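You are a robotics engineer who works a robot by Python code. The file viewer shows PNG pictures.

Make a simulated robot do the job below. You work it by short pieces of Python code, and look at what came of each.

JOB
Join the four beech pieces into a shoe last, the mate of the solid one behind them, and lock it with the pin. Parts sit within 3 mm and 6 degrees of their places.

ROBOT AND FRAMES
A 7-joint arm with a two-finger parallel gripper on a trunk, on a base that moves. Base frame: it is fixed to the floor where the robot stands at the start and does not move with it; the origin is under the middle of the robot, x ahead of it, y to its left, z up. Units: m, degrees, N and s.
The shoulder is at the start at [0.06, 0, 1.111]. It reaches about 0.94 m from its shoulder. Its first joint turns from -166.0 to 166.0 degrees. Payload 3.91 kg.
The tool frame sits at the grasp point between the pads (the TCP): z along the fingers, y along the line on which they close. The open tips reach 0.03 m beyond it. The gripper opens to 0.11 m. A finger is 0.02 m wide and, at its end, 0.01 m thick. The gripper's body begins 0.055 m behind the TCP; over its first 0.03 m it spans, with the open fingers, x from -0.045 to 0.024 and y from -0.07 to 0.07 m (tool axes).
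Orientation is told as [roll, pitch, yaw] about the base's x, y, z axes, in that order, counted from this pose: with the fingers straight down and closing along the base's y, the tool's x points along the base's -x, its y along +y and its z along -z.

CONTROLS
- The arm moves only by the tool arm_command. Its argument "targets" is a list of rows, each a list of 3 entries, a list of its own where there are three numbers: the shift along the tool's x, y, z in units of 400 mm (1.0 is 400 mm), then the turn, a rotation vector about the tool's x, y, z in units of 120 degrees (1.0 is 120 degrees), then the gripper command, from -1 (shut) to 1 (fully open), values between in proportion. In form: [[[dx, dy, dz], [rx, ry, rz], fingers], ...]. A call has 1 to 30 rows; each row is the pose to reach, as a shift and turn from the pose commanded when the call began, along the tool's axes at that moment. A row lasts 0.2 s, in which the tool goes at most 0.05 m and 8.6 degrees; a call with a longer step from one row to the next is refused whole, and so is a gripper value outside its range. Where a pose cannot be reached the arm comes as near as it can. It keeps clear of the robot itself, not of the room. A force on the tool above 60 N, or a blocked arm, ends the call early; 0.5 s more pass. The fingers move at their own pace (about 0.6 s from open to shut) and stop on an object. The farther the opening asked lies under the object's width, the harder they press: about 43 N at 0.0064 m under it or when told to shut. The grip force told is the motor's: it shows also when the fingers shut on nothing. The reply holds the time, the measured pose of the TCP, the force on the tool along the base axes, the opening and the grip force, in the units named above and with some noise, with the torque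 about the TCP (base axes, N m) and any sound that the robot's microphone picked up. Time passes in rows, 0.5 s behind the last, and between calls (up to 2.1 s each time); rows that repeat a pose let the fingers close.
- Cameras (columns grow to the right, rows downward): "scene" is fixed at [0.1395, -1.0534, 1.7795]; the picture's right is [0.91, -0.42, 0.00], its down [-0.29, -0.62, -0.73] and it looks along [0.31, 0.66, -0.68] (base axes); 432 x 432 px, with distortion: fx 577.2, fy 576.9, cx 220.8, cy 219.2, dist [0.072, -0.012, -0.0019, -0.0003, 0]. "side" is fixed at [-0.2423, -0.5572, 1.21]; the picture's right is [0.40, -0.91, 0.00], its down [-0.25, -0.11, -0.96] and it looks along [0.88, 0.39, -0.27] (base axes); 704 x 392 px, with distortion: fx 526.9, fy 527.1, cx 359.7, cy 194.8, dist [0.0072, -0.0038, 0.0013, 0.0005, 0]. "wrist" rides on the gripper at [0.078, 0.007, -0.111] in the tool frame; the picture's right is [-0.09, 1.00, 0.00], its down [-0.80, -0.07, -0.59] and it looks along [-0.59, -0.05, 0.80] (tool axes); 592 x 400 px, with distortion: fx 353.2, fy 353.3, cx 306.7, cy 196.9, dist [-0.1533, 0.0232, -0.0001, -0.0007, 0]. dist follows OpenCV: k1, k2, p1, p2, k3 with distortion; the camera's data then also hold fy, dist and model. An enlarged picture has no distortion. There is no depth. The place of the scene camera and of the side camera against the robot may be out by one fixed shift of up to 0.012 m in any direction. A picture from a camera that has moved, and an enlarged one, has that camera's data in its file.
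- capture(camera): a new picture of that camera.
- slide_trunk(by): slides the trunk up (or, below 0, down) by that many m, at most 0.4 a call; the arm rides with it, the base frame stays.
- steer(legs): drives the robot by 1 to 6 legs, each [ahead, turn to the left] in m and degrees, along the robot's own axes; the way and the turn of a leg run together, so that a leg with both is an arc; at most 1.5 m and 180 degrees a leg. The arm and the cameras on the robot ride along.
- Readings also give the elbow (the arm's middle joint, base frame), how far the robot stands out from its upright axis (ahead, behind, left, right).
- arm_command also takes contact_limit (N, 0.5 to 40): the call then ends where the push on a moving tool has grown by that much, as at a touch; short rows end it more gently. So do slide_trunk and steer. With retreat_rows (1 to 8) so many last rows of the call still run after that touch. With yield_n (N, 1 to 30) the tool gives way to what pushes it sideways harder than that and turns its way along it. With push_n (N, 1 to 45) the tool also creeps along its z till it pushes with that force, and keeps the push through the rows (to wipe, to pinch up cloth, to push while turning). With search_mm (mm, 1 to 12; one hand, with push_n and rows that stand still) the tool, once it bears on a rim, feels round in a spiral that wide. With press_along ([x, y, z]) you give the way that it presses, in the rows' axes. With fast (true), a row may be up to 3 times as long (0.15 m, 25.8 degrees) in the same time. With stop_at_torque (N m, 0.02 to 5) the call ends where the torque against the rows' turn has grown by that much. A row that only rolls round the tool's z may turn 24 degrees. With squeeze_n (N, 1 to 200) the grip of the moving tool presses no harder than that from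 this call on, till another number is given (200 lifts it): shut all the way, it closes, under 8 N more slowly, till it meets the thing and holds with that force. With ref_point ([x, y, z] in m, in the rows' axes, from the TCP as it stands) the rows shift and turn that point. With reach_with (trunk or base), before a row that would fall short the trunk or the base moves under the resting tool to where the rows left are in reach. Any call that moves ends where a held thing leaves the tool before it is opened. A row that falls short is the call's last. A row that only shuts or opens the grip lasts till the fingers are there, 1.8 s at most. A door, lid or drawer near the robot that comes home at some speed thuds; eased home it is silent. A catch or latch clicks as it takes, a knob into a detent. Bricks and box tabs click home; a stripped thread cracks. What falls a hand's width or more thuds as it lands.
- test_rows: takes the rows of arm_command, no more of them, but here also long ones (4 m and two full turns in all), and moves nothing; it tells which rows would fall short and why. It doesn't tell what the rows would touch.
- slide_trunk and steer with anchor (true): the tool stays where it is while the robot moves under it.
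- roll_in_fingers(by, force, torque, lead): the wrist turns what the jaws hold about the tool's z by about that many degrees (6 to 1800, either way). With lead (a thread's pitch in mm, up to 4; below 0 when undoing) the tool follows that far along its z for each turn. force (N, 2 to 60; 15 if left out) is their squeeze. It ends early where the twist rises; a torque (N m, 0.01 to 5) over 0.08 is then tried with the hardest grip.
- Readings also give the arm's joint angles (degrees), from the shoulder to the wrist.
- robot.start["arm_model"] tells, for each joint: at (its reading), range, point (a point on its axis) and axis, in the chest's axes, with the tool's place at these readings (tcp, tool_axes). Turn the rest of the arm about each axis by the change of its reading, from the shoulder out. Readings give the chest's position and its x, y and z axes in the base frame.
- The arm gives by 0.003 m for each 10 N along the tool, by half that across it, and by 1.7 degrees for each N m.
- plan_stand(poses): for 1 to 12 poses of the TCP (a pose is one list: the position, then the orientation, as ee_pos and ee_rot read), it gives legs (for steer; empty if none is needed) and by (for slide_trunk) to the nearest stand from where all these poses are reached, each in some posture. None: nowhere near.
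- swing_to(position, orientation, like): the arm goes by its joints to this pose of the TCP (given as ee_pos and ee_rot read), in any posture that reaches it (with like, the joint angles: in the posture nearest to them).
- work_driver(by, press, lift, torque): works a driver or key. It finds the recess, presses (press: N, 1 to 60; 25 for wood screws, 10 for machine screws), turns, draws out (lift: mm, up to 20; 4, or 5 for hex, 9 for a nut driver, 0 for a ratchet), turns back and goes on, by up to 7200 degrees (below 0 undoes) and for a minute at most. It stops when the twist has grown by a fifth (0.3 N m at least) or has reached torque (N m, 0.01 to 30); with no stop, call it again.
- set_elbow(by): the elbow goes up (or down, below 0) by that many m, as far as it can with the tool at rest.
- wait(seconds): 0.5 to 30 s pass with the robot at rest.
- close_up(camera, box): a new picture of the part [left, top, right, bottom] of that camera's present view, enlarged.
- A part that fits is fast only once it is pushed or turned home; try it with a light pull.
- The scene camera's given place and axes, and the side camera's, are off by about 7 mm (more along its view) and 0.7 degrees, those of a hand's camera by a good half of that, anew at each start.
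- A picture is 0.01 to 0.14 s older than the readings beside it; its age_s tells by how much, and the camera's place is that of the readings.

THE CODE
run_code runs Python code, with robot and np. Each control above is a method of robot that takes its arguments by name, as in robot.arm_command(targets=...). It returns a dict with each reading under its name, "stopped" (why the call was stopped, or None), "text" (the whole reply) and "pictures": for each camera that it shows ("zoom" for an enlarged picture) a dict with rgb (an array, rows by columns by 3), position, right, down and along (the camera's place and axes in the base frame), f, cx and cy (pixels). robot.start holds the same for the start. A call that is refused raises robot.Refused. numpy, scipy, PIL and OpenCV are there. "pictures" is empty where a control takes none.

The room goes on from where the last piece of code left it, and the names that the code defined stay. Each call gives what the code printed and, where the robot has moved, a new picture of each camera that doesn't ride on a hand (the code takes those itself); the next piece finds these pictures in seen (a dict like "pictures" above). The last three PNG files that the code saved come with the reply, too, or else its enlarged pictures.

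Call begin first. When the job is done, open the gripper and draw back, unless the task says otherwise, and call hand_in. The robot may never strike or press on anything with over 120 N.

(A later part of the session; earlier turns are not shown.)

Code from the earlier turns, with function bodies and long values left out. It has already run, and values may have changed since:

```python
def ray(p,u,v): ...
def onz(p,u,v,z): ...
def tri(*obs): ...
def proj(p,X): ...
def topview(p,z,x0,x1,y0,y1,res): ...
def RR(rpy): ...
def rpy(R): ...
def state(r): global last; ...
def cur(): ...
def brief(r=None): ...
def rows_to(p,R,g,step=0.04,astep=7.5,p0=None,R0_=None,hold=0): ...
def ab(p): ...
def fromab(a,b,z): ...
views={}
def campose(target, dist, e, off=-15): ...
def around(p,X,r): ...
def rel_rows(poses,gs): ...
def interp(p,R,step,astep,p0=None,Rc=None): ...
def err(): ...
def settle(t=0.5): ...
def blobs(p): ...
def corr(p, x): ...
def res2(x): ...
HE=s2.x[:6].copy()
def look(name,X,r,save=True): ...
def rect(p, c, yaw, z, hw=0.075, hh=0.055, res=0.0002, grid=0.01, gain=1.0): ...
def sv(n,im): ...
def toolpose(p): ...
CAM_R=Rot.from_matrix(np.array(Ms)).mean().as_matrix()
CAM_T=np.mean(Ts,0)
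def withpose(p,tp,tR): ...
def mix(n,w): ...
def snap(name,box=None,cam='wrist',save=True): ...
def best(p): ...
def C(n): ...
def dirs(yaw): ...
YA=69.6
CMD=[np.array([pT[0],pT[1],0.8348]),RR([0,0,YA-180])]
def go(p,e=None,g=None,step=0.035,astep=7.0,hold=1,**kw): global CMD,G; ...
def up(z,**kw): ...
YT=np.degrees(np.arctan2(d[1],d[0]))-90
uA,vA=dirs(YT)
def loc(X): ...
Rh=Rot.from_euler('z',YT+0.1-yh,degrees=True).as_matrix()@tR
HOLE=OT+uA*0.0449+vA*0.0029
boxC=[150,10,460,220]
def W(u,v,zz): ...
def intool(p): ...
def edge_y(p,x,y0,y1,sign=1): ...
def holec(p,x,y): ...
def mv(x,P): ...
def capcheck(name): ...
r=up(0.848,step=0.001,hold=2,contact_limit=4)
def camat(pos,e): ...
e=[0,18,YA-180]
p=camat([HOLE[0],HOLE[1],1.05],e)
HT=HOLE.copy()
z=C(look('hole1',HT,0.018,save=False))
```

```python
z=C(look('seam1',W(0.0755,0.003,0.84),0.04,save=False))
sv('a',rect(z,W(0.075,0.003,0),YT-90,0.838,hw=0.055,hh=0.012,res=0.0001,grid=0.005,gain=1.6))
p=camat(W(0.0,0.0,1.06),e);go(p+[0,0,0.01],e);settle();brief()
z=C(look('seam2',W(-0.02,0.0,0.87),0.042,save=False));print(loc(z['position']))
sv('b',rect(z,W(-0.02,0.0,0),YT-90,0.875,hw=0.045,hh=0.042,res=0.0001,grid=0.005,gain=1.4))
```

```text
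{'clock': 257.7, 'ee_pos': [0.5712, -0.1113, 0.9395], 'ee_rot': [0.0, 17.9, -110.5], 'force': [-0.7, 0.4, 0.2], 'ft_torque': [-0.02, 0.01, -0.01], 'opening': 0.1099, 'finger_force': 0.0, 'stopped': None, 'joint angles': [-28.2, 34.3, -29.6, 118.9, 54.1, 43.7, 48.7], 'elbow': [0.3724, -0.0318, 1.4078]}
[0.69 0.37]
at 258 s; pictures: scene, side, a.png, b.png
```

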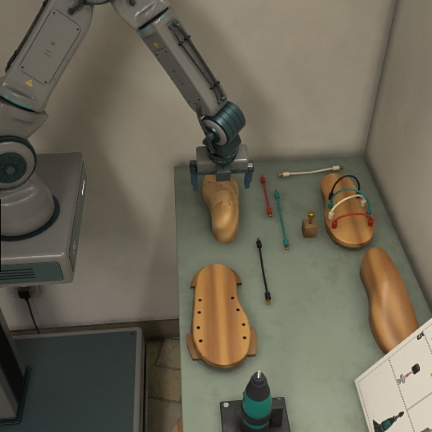

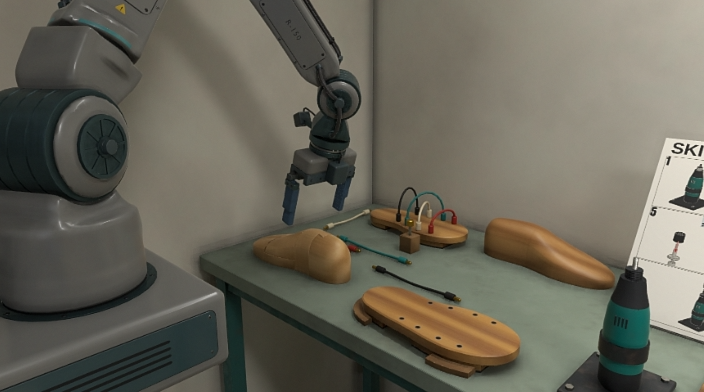

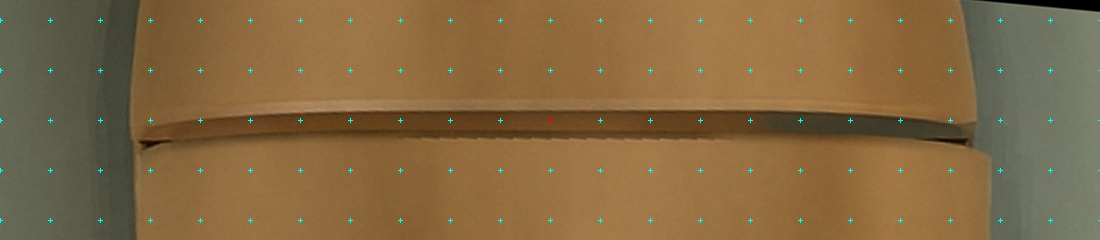

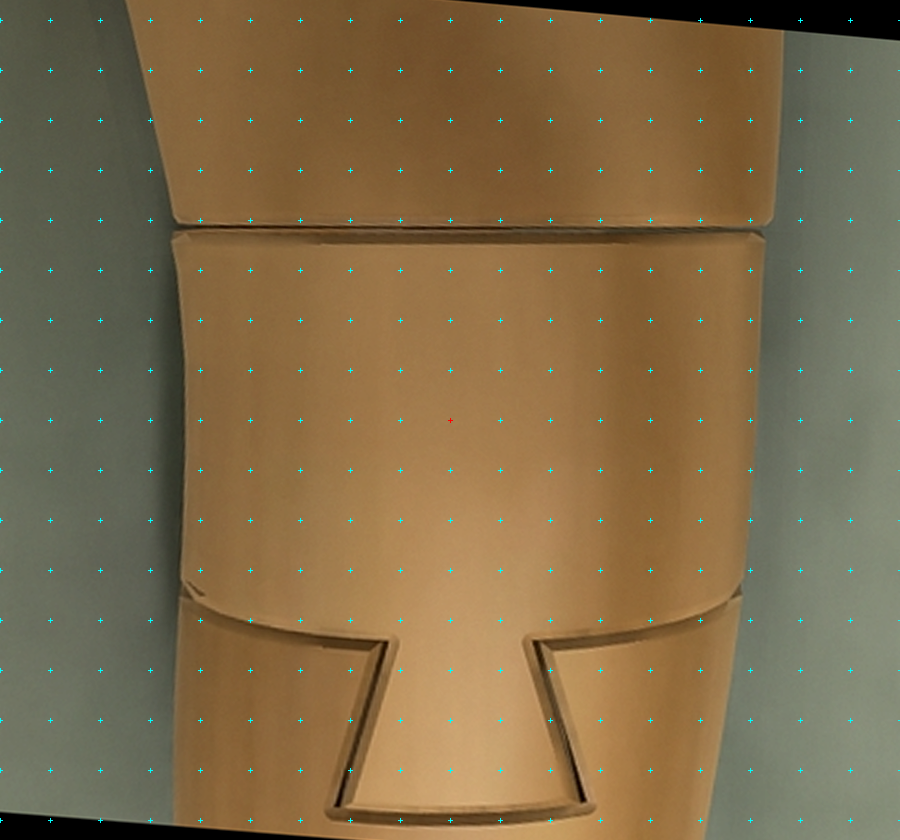

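```python
up(0.95)
gp=W(0.0535,0.0019,0.95)
go(gp,[0,0,YT+1.3-180])
up(0.89,step=0.015)
r=up(0.8535,step=0.004,hold=2,contact_limit=3);brief()
def seam(name):
    z=C(look(name,W(0.0755,0.003,0.83),0.036,save=False))
    return rect(z,W(0.075,0.003,0),YT-90,0.8225,hw=0.052,hh=0.011,res=0.0001,grid=0,gain=1.6)
s0=seam('seam3')
go(CMD[0],None,0.75,hold=2)
go(CMD[0],None,-1,hold=8,squeeze_n=12);brief()
s1=seam('seam4')
sv('a',np.vstack([s0,s1]))
```

```text
{'clock': 263.2, 'ee_pos': [0.6089, -0.027, 0.8537], 'ee_rot': [0.0, 0.3, -109.1], 'force': [0.0, 0.2, -0.3], 'ft_torque': [-0.02, -0.01, -0.01], 'opening': 0.1099, 'finger_force': 0.0, 'stopped': None, 'joint angles': [-47.1, 49.2, -31.2, 109.9, 45.1, 33.9, 74.5], 'elbow': [0.4146, 0.0736, 1.3351]}
{'clock': 267.0, 'ee_pos': [0.6091, -0.0271, 0.8533], 'ee_rot': [0.0, 0.3, -109.1], 'force': [-0.3, 0.6, 0.5], 'ft_torque': [-0.01, -0.01, 0.01], 'opening': 0.0899, 'finger_force': 11.2, 'stopped': None, 'joint angles': [-47.0, 49.2, -31.2, 109.8, 45.1, 33.8, 74.4], 'elbow': [0.4155, 0.072, 1.3323]}
at 267 s; pictures: scene, side, a.png
```

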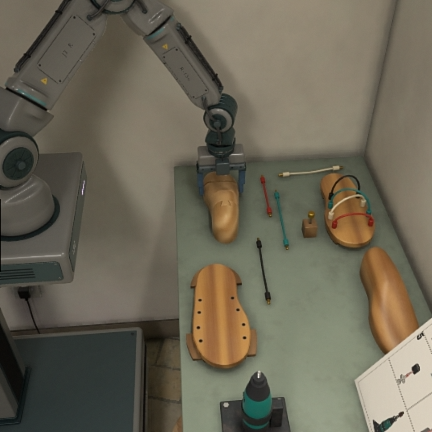

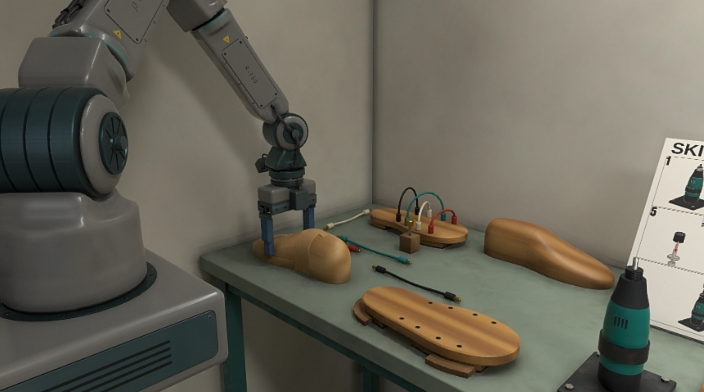

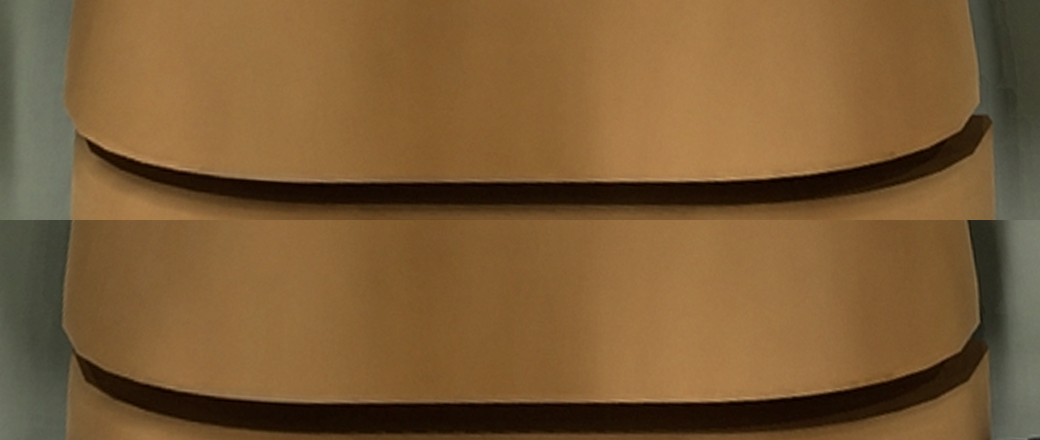

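```python
go(CMD[0]+uA*0.0018+vA*0.0008+[0,0,0.0003],step=0.0005,hold=3);brief()
s2_=seam('seam5')
sv('a',np.vstack([s0,s1,s2_]))
```

```text
{'clock': 268.5, 'ee_pos': [0.6109, -0.0255, 0.8525], 'ee_rot': [0.0, 0.2, -109.1], 'force': [0.0, -1.3, 0.9], 'ft_torque': [-0.01, 0.0, 0.03], 'opening': 0.0899, 'finger_force': 11.2, 'stopped': None, 'joint angles': [-47.4, 49.3, -31.2, 109.8, 45.0, 33.9, 74.8], 'elbow': [0.4165, 0.0745, 1.3353]}
at 269 s; pictures: scene, side, a.png
```

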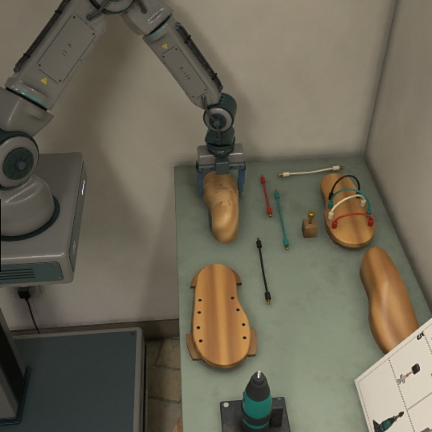

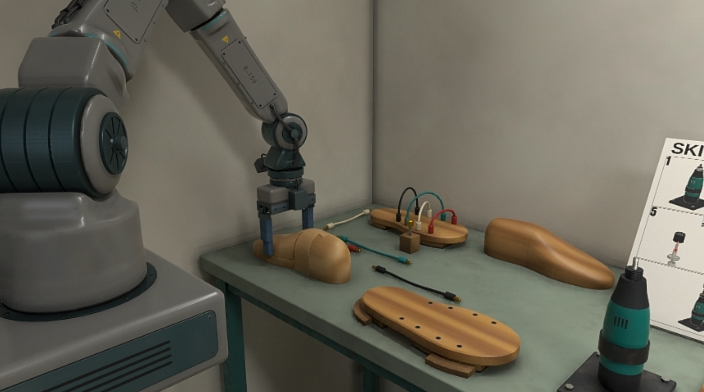

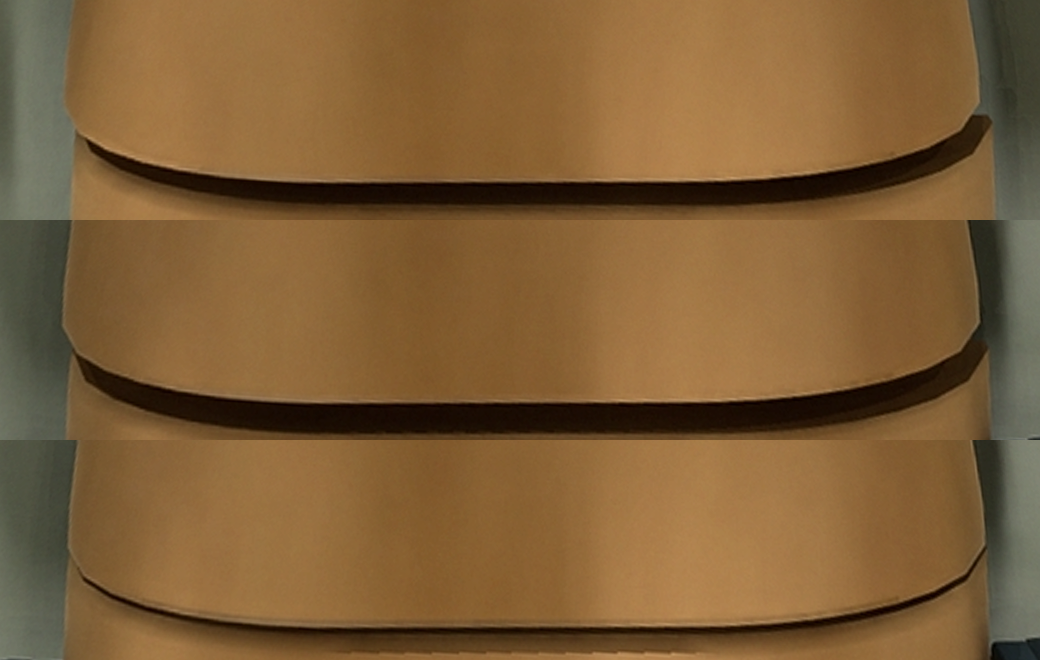

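```python
go(CMD[0],None,1.0,hold=4)
up(0.95,step=0.015)
e=[0,18,YA-180];p=camat([HOLE[0],HOLE[1],1.05],e)
go(p+[0,0,0.03],e);go(p,e,step=0.01);settle();brief()
z=C(look('hole2',HT,0.018,save=False));print(loc(z['position']))
sv('a',rect(z,HT,YT,0.8535,hw=0.008,hh=0.008,res=0.00003,grid=0.002,gain=2.0))
```

```text
{'clock': 274.9, 'ee_pos': [0.5843, -0.0694, 0.9184], 'ee_rot': [0.1, 17.8, -110.5], 'force': [0.2, -0.7, -0.1], 'ft_torque': [0.02, -0.01, -0.05], 'opening': 0.1095, 'finger_force': 0.1, 'stopped': None, 'joint angles': [-31.5, 36.5, -26.4, 118.7, 57.8, 39.9, 50.8], 'elbow': [0.3819, -0.0147, 1.3981]}
[45.15  3.87]
at 275 s; pictures: scene, side, a.png
```

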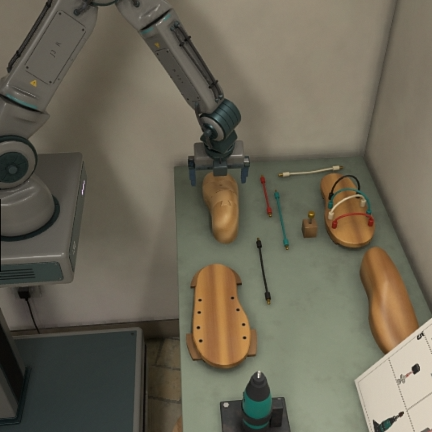

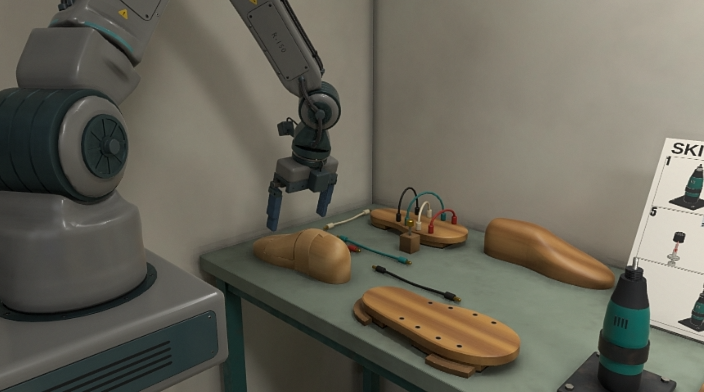

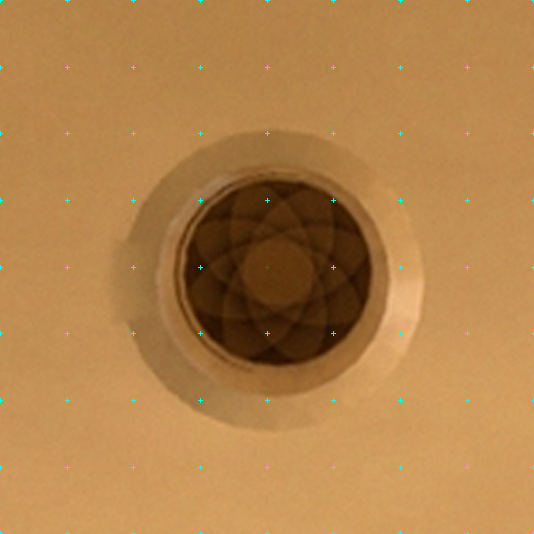

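```python
HT=HOLE+uA*0.0002-vA*0.0003;HT[2]=0.8535
PT=np.array([0.7473,-0.2352,0.8656])
up(0.97);go([0.68,-0.15,0.98],[0,0,YA-180],g=-0.3)
go([PT[0],PT[1],0.98]);up(0.925,step=0.015,hold=2);settle();brief()
z=C(look('pin3',PT-[0,0,0.02],0.025))
snap('s',[380,190,450,260],cam='side')
```

```text
{'clock': 281.5, 'ee_pos': [0.7464, -0.2346, 0.9256], 'ee_rot': [-0.2, 0.0, -110.5], 'force': [0.1, 0.4, -0.1], 'ft_torque': [-0.01, 0.01, -0.01], 'opening': 0.0393, 'finger_force': 0.0, 'stopped': None, 'joint angles': [-22.5, 60.7, -36.7, 68.9, 36.3, 61.8, 73.2], 'elbow': [0.4787, -0.0565, 1.2707]}
at 282 s; pictures: scene, side, pin3.png, s.png
```

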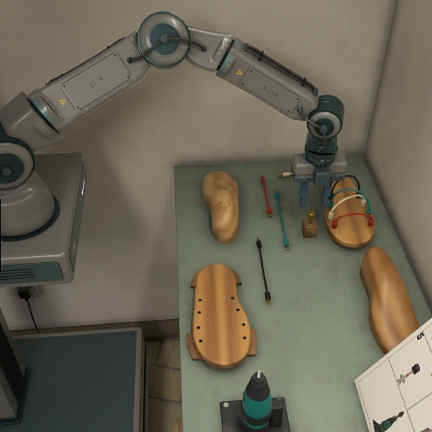

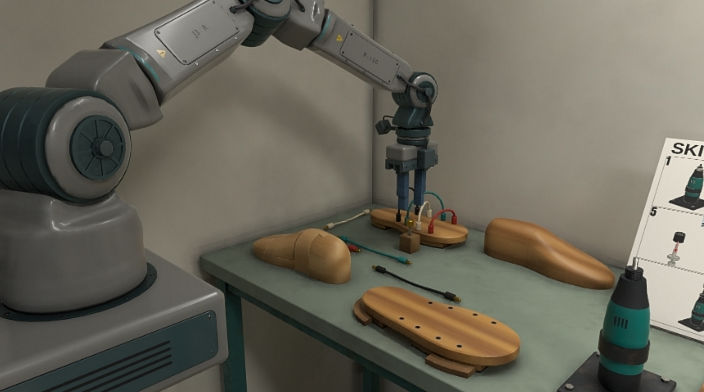

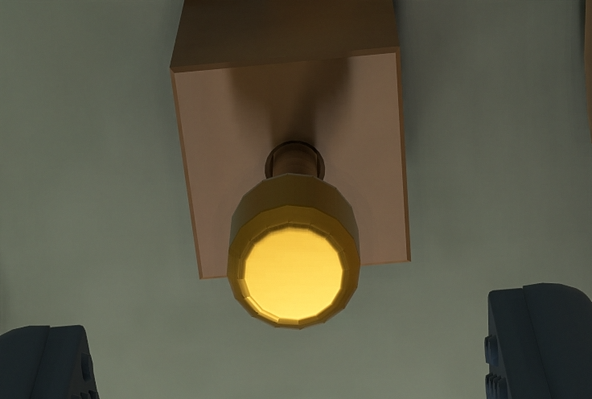

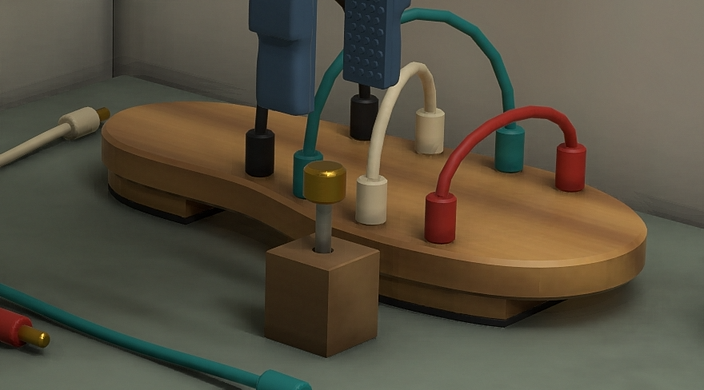

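```python
z=C('pin3');print(onz(z,293,277,0.8656),onz(z,295,169,0.832),tri((z,293,277),(C('pin1'),229,243),(C('pin2'),250,267)))
PT=(onz(z,293,277,0.8656)+PT)/2
go([PT[0],PT[1],0.90],step=0.01)
r=up(0.8852,step=0.003,hold=2,contact_limit=3);brief()
go(CMD[0],None,-0.6,hold=2)
go(CMD[0],None,-1,hold=7,squeeze_n=25);brief()
snap('s',[380,190,450,260],cam='side')
r=up(0.895,step=0.002,hold=2,contact_limit=6);brief()
snap('s2',[380,190,450,260],cam='side')
```

```text
[ 0.7464 -0.2357  0.8656] [ 0.7467 -0.2353  0.832 ] (array([ 0.747 , -0.2349,  0.8667]), [0.0005176245514684654, 0.00039923003626650985, 0.00044543458731501816])
{'clock': 284.1, 'ee_pos': [0.7461, -0.2353, 0.8851], 'ee_rot': [-0.2, 0.0, -110.5], 'force': [0.5, -0.3, -0.2], 'ft_torque': [-0.01, 0.0, -0.05], 'opening': 0.0393, 'finger_force': 0.0, 'stopped': None, 'joint angles': [-22.4, 64.5, -36.6, 68.9, 39.1, 58.8, 71.7], 'elbow': [0.4857, -0.0597, 1.2486]}
{'clock': 288.5, 'ee_pos': [0.7472, -0.2348, 0.8853], 'ee_rot': [-0.1, -0.1, -110.6], 'force': [0.1, 0.3, 0.6], 'ft_torque': [-0.01, -0.01, 0.0], 'opening': 0.0147, 'finger_force': 21.7, 'stopped': None, 'joint angles': [-22.5, 64.4, -36.6, 69.0, 39.0, 58.6, 71.9], 'elbow': [0.4864, -0.0568, 1.2485]}
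{'clock': 290.1, 'ee_pos': [0.7463, -0.2359, 0.8941], 'ee_rot': [-0.1, 0.0, -110.6], 'force': [0.3, 1.0, -0.1], 'ft_torque': [-0.04, -0.01, 0.04], 'opening': 0.0147, 'finger_force': 22.3, 'stopped': None, 'joint angles': [-22.6, 63.6, -36.8, 69.2, 38.7, 59.2, 72.0], 'elbow': [0.4843, -0.0583, 1.2509]}
at 290 s; pictures: scene, side, s.png, s2.png
```

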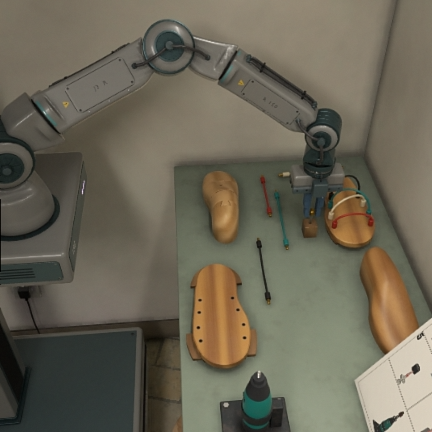

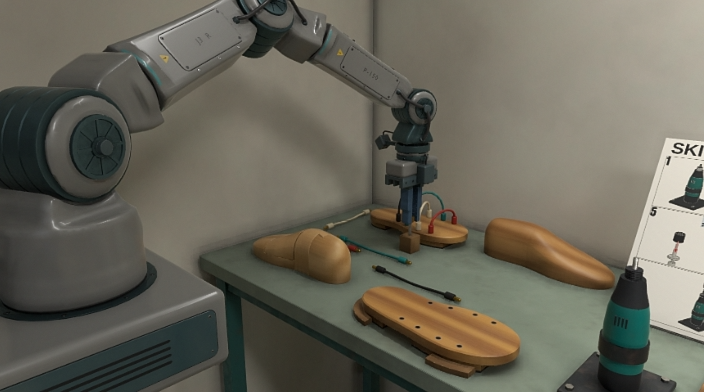

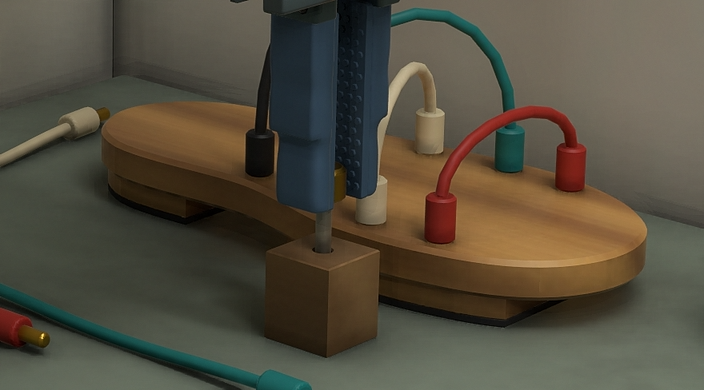

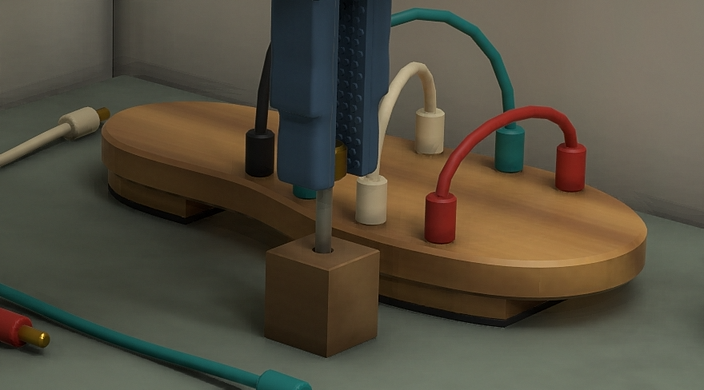

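```python
r=up(0.925,step=0.003,hold=3,contact_limit=6);brief()
snap('s2',[380,190,450,260],cam='side')
tp,tR=cur()
z=C(look('pin4',tp+tR@np.array([0,0,0.065]),0.025))
```

```text
{'clock': 293.1, 'ee_pos': [0.7469, -0.2345, 0.9244], 'ee_rot': [-0.1, 0.0, -110.6], 'force': [0.3, 0.4, 0.2], 'ft_torque': [-0.02, -0.02, 0.0], 'opening': 0.0147, 'finger_force': 22.2, 'stopped': None, 'joint angles': [-23.0, 61.0, -37.7, 69.2, 37.3, 61.7, 72.7], 'elbow': [0.4769, -0.0568, 1.2716]}
at 293 s; pictures: scene, side, s2.png, pin4.png
```

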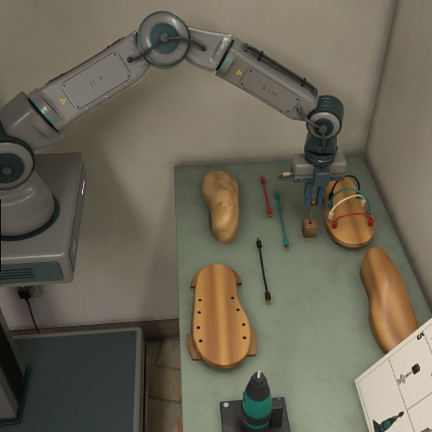

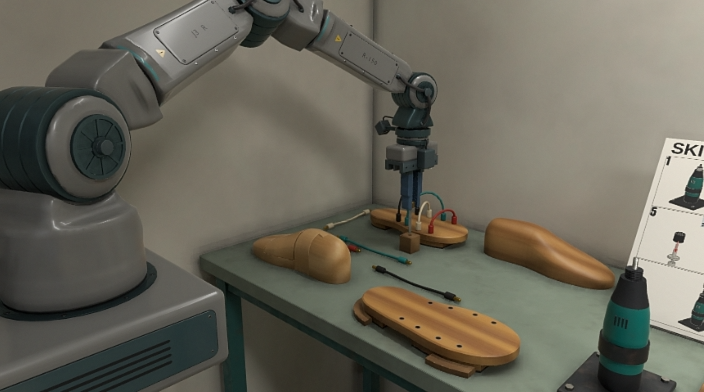

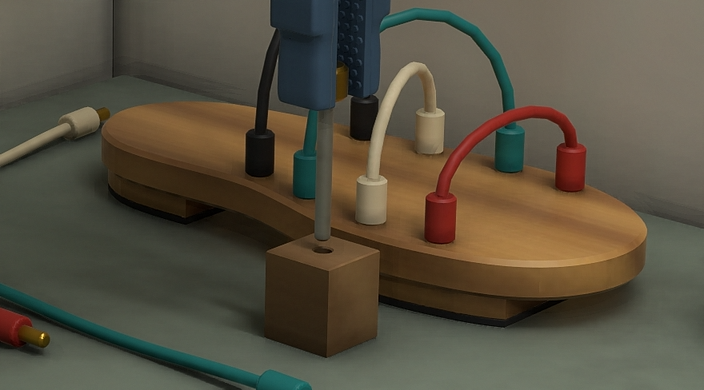

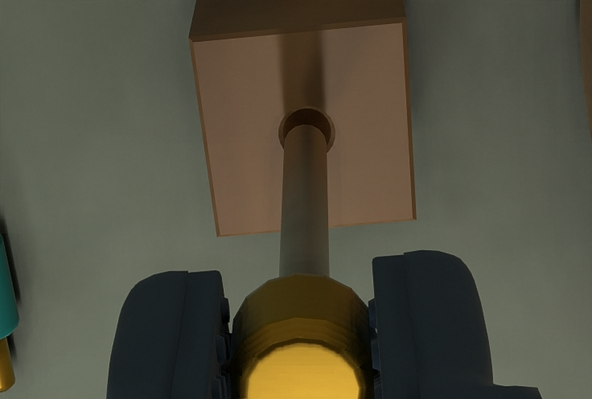

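```python
up(0.99,step=0.02)
go([HT[0],HT[1],0.99],step=0.025)
up(0.955,step=0.01)
up(0.9428,step=0.003,hold=3,contact_limit=2.5);settle();brief();print(err())
snap('pin5',views['pin4']['box'])
snap('s',[255,195,325,260],cam='side')
snap('s2',[188,150,258,220],cam='scene')
```

```text
{'clock': 300.7, 'ee_pos': [0.606, -0.0345, 0.9413], 'ee_rot': [-0.1, 0.0, -110.6], 'force': [0.3, 0.6, -0.6], 'ft_torque': [-0.02, 0.01, 0.0], 'opening': 0.0147, 'finger_force': 22.3, 'stopped': None, 'joint angles': [-51.9, 39.6, -38.9, 110.7, 36.2, 42.6, 81.8], 'elbow': [0.3706, 0.0704, 1.3877]}
(array([-0.4,  0.4, -1.5]), array([ 0.04,  0.09, -0.2 ]))
at 301 s; pictures: scene, side, pin5.png, s.png, s2.png
```

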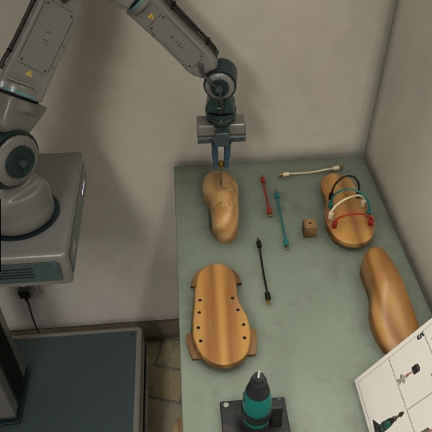

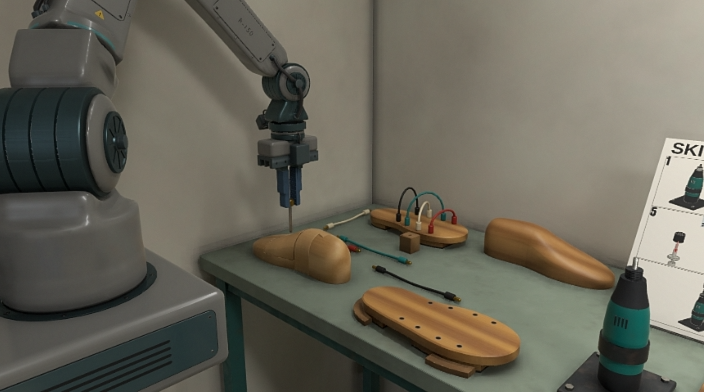

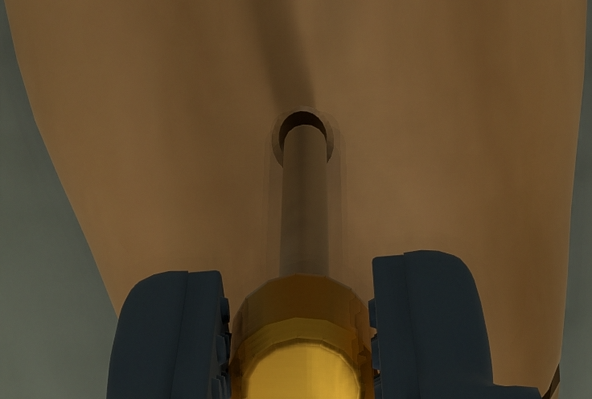

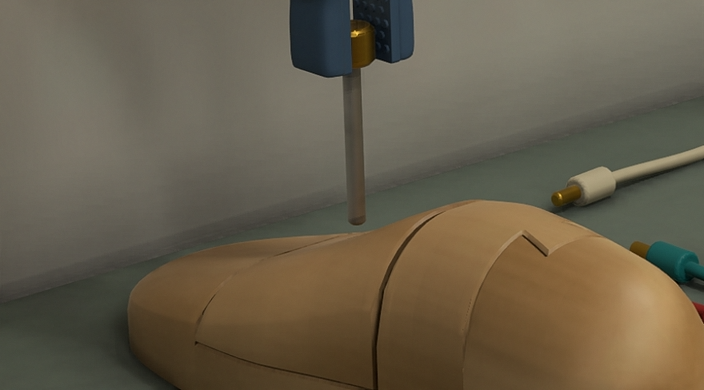

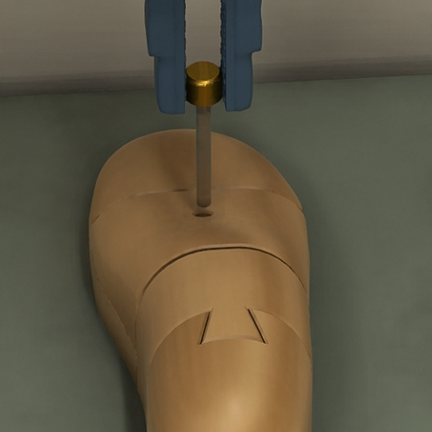

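```python
go(CMD[0]+vA*0.0003-uA*0.0002,hold=1)
r=up(0.930,step=0.001,hold=2,contact_limit=3);brief()
snap('pin6',views['pin4']['box'])
if not r['stopped']:
    r=up(0.910,step=0.0015,hold=2,contact_limit=3);brief()
snap('s',[255,195,325,260],cam='side')
```

```text
{'clock': 304.4, 'ee_pos': [0.605, -0.0339, 0.9286], 'ee_rot': [-0.1, -0.1, -110.6], 'force': [-0.2, -1.1, 1.1], 'ft_torque': [-0.02, 0.02, 0.0], 'opening': 0.0147, 'finger_force': 22.0, 'stopped': None, 'joint angles': [-51.7, 41.2, -38.5, 111.0, 38.2, 41.5, 80.3], 'elbow': [0.3775, 0.072, 1.3783]}
{'clock': 307.8, 'ee_pos': [0.6052, -0.0343, 0.9104], 'ee_rot': [-0.1, -0.1, -110.6], 'force': [-0.4, 0.5, -0.2], 'ft_torque': [-0.01, 0.03, 0.01], 'opening': 0.0147, 'finger_force': 22.2, 'stopped': None, 'joint angles': [-50.3, 43.1, -36.6, 111.1, 39.9, 39.3, 78.9], 'elbow': [0.3858, 0.0697, 1.3683]}
at 308 s; pictures: scene, side, pin6.png, s.png
```

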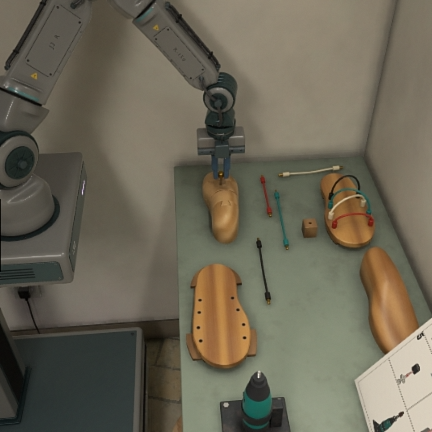

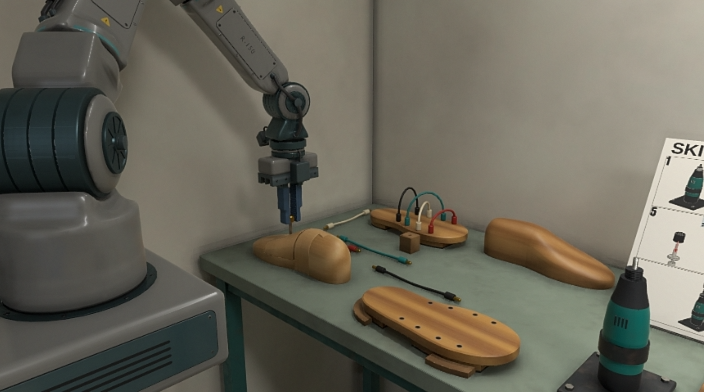

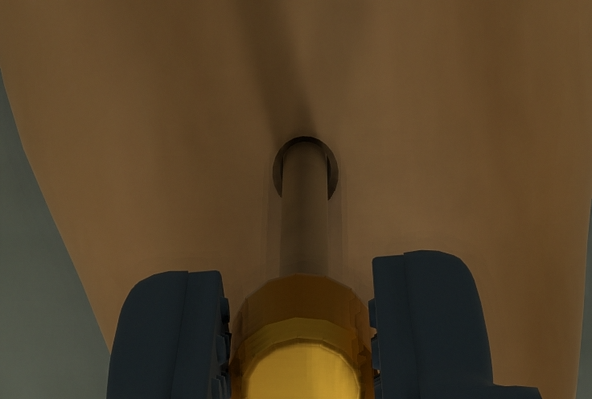

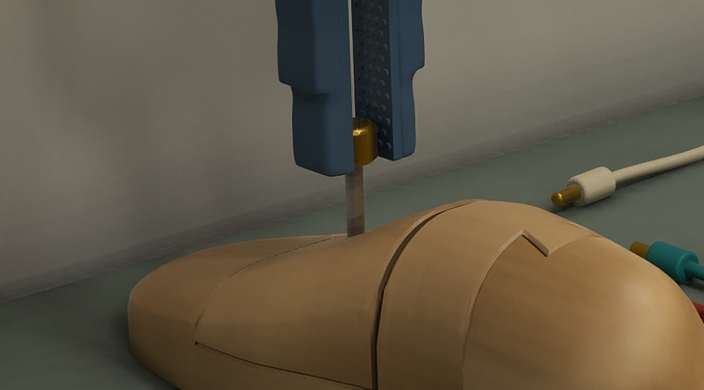

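```python
r=up(0.897,step=0.001,hold=2,contact_limit=4);brief()
if not r['stopped']:
    r=up(0.883,step=0.001,hold=2,contact_limit=5);brief()
print(r['text'])
snap('pin7',views['pin4']['box'])
snap('s',[255,195,325,260],cam='side')
snap('s2',[188,150,258,220],cam='scene')
```

```text
{'clock': 311.2, 'ee_pos': [0.6053, -0.0354, 0.896], 'ee_rot': [-0.1, -0.1, -110.6], 'force': [0.5, 0.0, -1.1], 'ft_torque': [0.01, 0.0, -0.05], 'opening': 0.0147, 'finger_force': 22.0, 'stopped': None, 'joint angles': [-49.4, 44.3, -35.3, 111.1, 41.0, 37.9, 78.1], 'elbow': [0.3927, 0.0713, 1.3613]}
STOP stopped in row 12: the force on the tool changed by as much as was asked; the commanded pose now lies on the row's line, as far along as the tool got
{'clock': 314.1, 'ee_pos': [0.6065, -0.0351, 0.8887], 'ee_rot': [-0.1, -0.1, -110.6], 'force': [-0.7, 0.0, 1.7], 'ft_torque': [0.01, -0.01, 0.02], 'opening': 0.0147, 'finger_force': 22.2, 'stopped': "stopped in row 12: the force on the tool changed by as much as was asked; the commanded pose now lies on the row's line, as far along as the tool got", 'joint angles': [-48.8, 45.1, -34.5, 111.1, 41.7, 37.1, 77.5], 'elbow': [0.398, 0.0703, 1.3557]}
clock: 314.1
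ee_pos: [0.6065, -0.0351, 0.8887]
ee_rot: [-0.1, -0.1, -110.6]
force: [-0.7, 0.0, 1.7]
ft_torque: [0.01, -0.01, 0.02]
opening: 0.0147
finger_force: 22.2
joint angles: [-48.8, 45.1, -34.5, 111.1, 41.7, 37.1, 77.5]
elbow: [0.398, 0.0703, 1.3557]
joints allow a turn about the tool's z of: [110.0, -340.0]
trunk travel left (down, up): [-0.556, 0.054]
robot x, y, heading: [0.0765, -0.0308, -20.3]
stands out: [0.557, 0.251, 0.281, 0.258]
chest position: [0.074, -0.0277, 1.1101]
chest axes: [[0.9375, -0.3479, 0.0], [0.3479, 0.9375, -0.0001], [0.0001, 0.0001, 1.0]]
stopped in row 12: the force on the tool changed by as much as was asked; the commanded pose now lies on the row's line, as far along as the tool got
at 314 s; pictures: scene, side, pin7.png, s.png, s2.png
```

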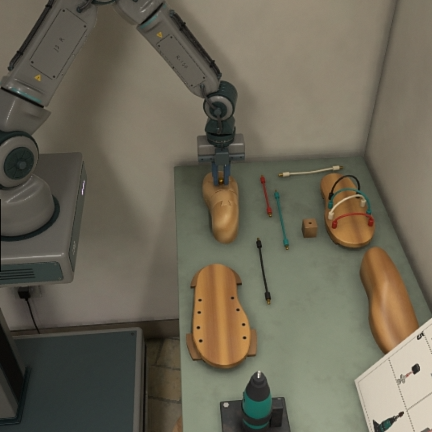

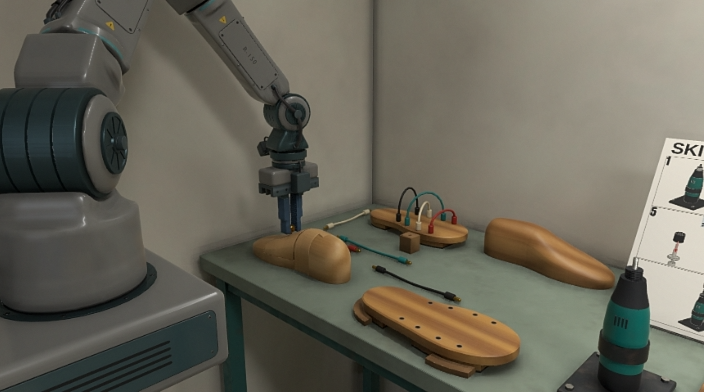

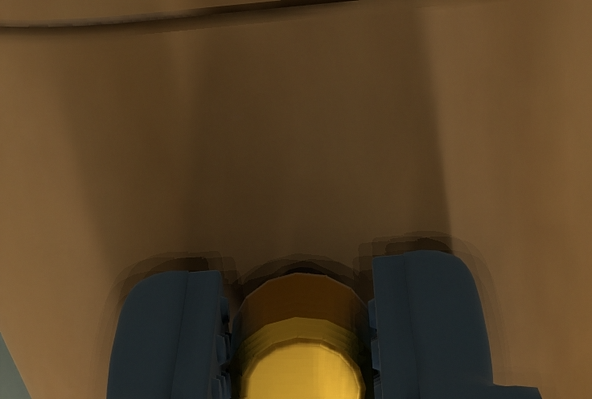

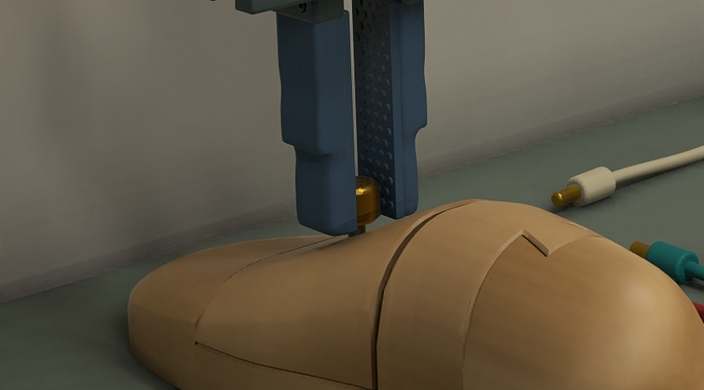

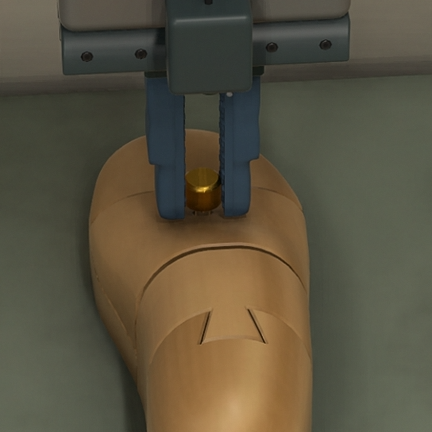

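```python
go(CMD[0],None,-0.3,hold=4);brief()
up(0.925,step=0.01,hold=2);brief()
snap('pin8s',[262,205,322,255],cam='side')
snap('pin8c',[195,155,250,210],cam='scene')
z=C(look('pin8',HT+[0,0,0.008],0.02))
```

```text
{'clock': 315.4, 'ee_pos': [0.6066, -0.035, 0.8886], 'ee_rot': [-0.1, -0.1, -110.6], 'force': [0.1, -1.1, -0.2], 'ft_torque': [-0.01, -0.03, 0.03], 'opening': 0.0388, 'finger_force': 0.0, 'stopped': None, 'joint angles': [-48.8, 45.1, -34.5, 111.1, 41.7, 37.1, 77.6], 'elbow': [0.398, 0.0703, 1.3557]}
{'clock': 316.7, 'ee_pos': [0.606, -0.0349, 0.925], 'ee_rot': [-0.1, -0.1, -110.5], 'force': [0.1, -0.4, -0.6], 'ft_torque': [-0.01, 0.01, 0.01], 'opening': 0.0388, 'finger_force': 0.2, 'stopped': None, 'joint angles': [-51.2, 41.4, -37.8, 111.0, 38.1, 40.9, 80.3], 'elbow': [0.3777, 0.0725, 1.3788]}
at 317 s; pictures: scene, side, pin8s.png, pin8c.png, pin8.png
```

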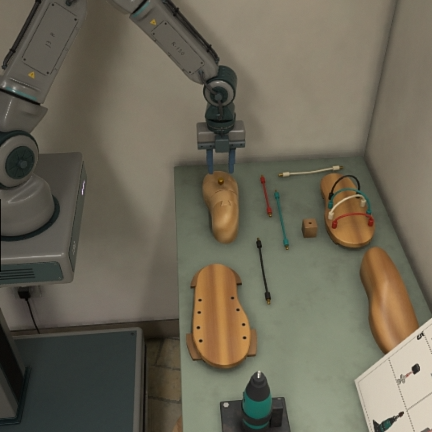

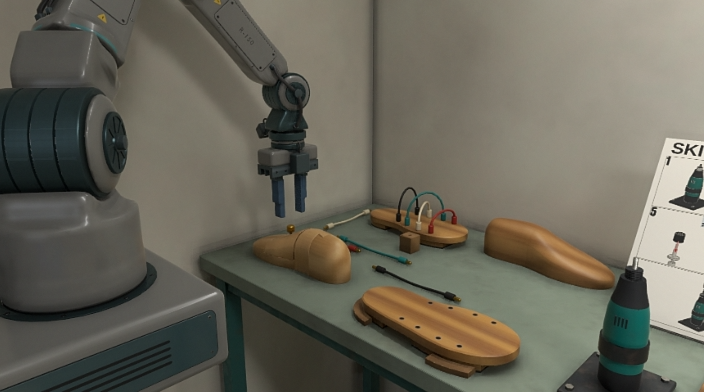

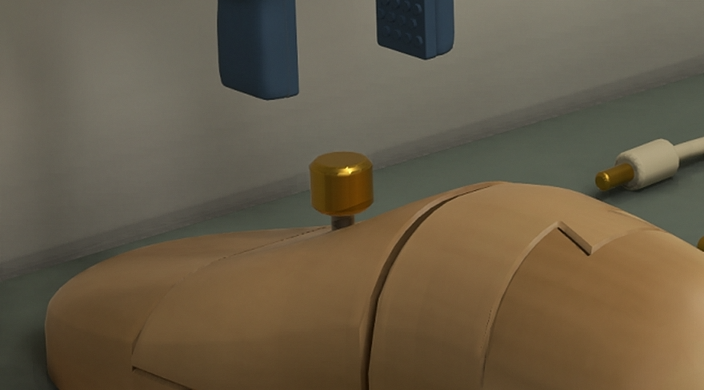

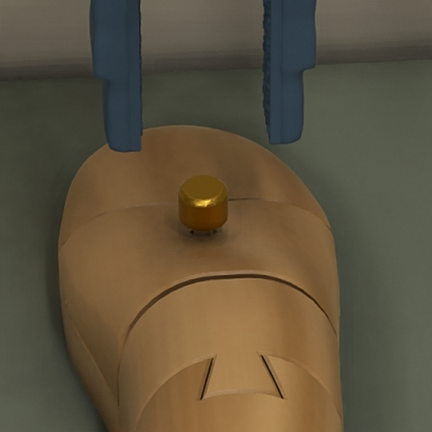

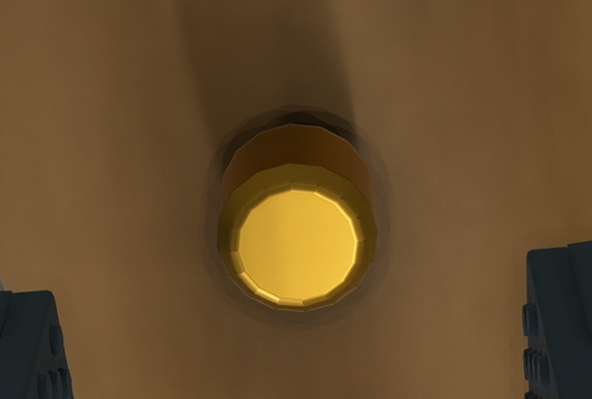

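```python
go(CMD[0],None,-1,hold=5)
up(0.904,step=0.005,hold=1,contact_limit=3)
r=up(0.890,step=0.001,hold=2,contact_limit=3);brief()
z0=CMD[0][2]
r=go(CMD[0]-[0,0,0.005],step=0.0007,hold=3,contact_limit=18);print(r['text'])
snap('pin9a',[262,205,322,255],cam='side')
up(0.925,step=0.01,hold=2);brief()
snap('pin9s',[262,205,322,255],cam='side')
```

```text
STOP stopped in row 5: the force on the tool changed by as much as was asked; the commanded pose now lies on the row's line, as far along as the tool got
{'clock': 322.5, 'ee_pos': [0.6066, -0.0339, 0.9027], 'ee_rot': [-0.1, -0.1, -110.4], 'force': [0.5, -0.8, 0.2], 'ft_torque': [-0.02, -0.01, 0.01], 'opening': 0.0, 'finger_force': 33.7, 'stopped': "stopped in row 5: the force on the tool changed by as much as was asked; the commanded pose now lies on the row's line, as far along as the tool got", 'joint angles': [-49.5, 43.7, -35.5, 111.1, 40.1, 38.4, 78.8], 'elbow': [0.3916, 0.0706, 1.3635]}
clock: 324.9
ee_pos: [0.607, -0.0338, 0.9026]
ee_rot: [0.1, 0.0, -110.3]
force: [-0.1, -0.8, 12.2]
mean force: [-0.87, -0.02, 12.53]
ft_torque: [0.04, 0.08, 0.02]
opening: 0.0
finger_force: 33.5
joint angles: [-49.4, 43.8, -35.3, 111.0, 40.2, 38.2, 78.7]
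elbow: [0.3916, 0.0707, 1.365]
joints allow a turn about the tool's z of: [110.0, -340.0]
trunk travel left (down, up): [-0.556, 0.054]
robot x, y, heading: [0.0764, -0.0308, -20.3]
stands out: [0.557, 0.251, 0.282, 0.258]
chest position: [0.0738, -0.0274, 1.1107]
chest axes: [[0.9375, -0.3479, 0.0008], [0.3479, 0.9375, 0.0001], [-0.0008, 0.0001, 1.0]]
{'clock': 326.0, 'ee_pos': [0.6057, -0.0346, 0.924], 'ee_rot': [0.0, -0.1, -110.3], 'force': [0.0, 0.2, -0.4], 'ft_torque': [-0.01, 0.03, -0.02], 'opening': 0.0, 'finger_force': 33.4, 'stopped': None, 'joint angles': [-51.0, 41.3, -37.4, 111.2, 37.9, 40.5, 80.5], 'elbow': [0.3769, 0.0727, 1.378]}
at 326 s; pictures: scene, side, pin9a.png, pin9s.png
```

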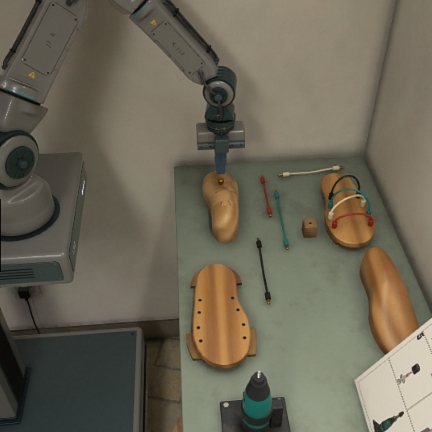

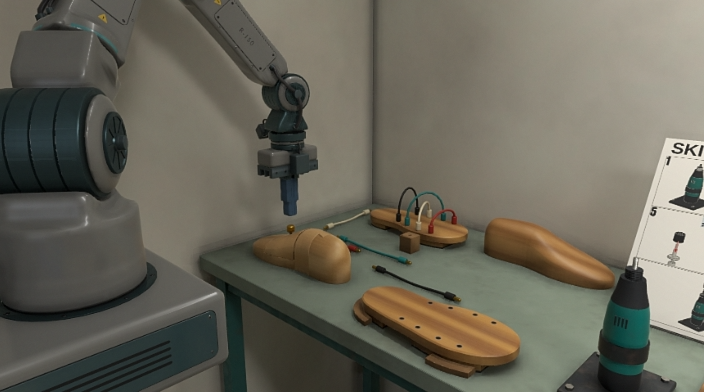

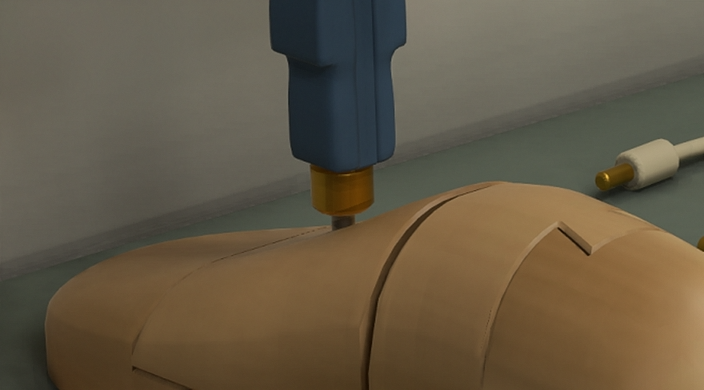

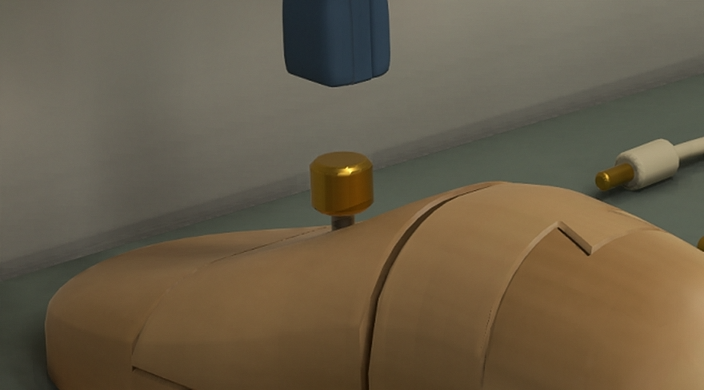

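```python
up(0.95,g=0.6,hold=3)
gp=np.array([0.5725,-0.1321,0.95])-uA*0.001
go(gp,Rh)
up(0.89,step=0.015)
r=up(0.843,step=0.005,hold=2,contact_limit=3);brief()
def seamb(name):
    z=C(look(name,W(-0.018,0.0,0.872),0.028,save=False))
    return rect(z,W(0.0,0.0,0),YT-90,0.875,hw=0.04,hh=0.008,res=0.0001,grid=0,gain=1.6)
b0=seamb('sb0')
go(CMD[0],None,0.3,hold=2)
go(CMD[0],None,-1,hold=8,squeeze_n=12);brief()
b1=seamb('sb1')
go(CMD[0]+uA*0.0009,step=0.0003,hold=3);brief()
b2=seamb('sb2')
sv('a',np.vstack([b0,b1,b2]))
snap('s',[250,205,355,290],cam='side')
```

```text
{'clock': 331.9, 'ee_pos': [0.5714, -0.1325, 0.8421], 'ee_rot': [0.1, -0.1, -112.9], 'force': [0.7, -0.1, 0.6], 'ft_torque': [-0.02, -0.01, 0.02], 'opening': 0.0878, 'finger_force': 0.0, 'stopped': None, 'joint angles': [-32.6, 47.7, -28.5, 115.9, 47.7, 28.4, 61.1], 'elbow': [0.4305, -0.0027, 1.3444]}
{'clock': 335.9, 'ee_pos': [0.5719, -0.1322, 0.8419], 'ee_rot': [0.1, -0.1, -112.9], 'force': [-0.3, -0.8, 0.4], 'ft_torque': [0.0, 0.0, 0.0], 'opening': 0.0642, 'finger_force': 12.9, 'stopped': None, 'joint angles': [-32.7, 47.8, -28.5, 115.7, 47.7, 28.5, 61.3], 'elbow': [0.431, -0.0009, 1.3416]}
{'clock': 337.4, 'ee_pos': [0.5716, -0.1316, 0.8418], 'ee_rot': [0.1, -0.1, -112.9], 'force': [-0.8, -1.0, -0.1], 'ft_torque': [0.0, 0.0, -0.01], 'opening': 0.0642, 'finger_force': 12.9, 'stopped': None, 'joint angles': [-32.9, 47.8, -28.5, 115.7, 47.6, 28.5, 61.4], 'elbow': [0.4311, -0.0001, 1.3405]}
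at 337 s; pictures: scene, side, a.png, s.png
```

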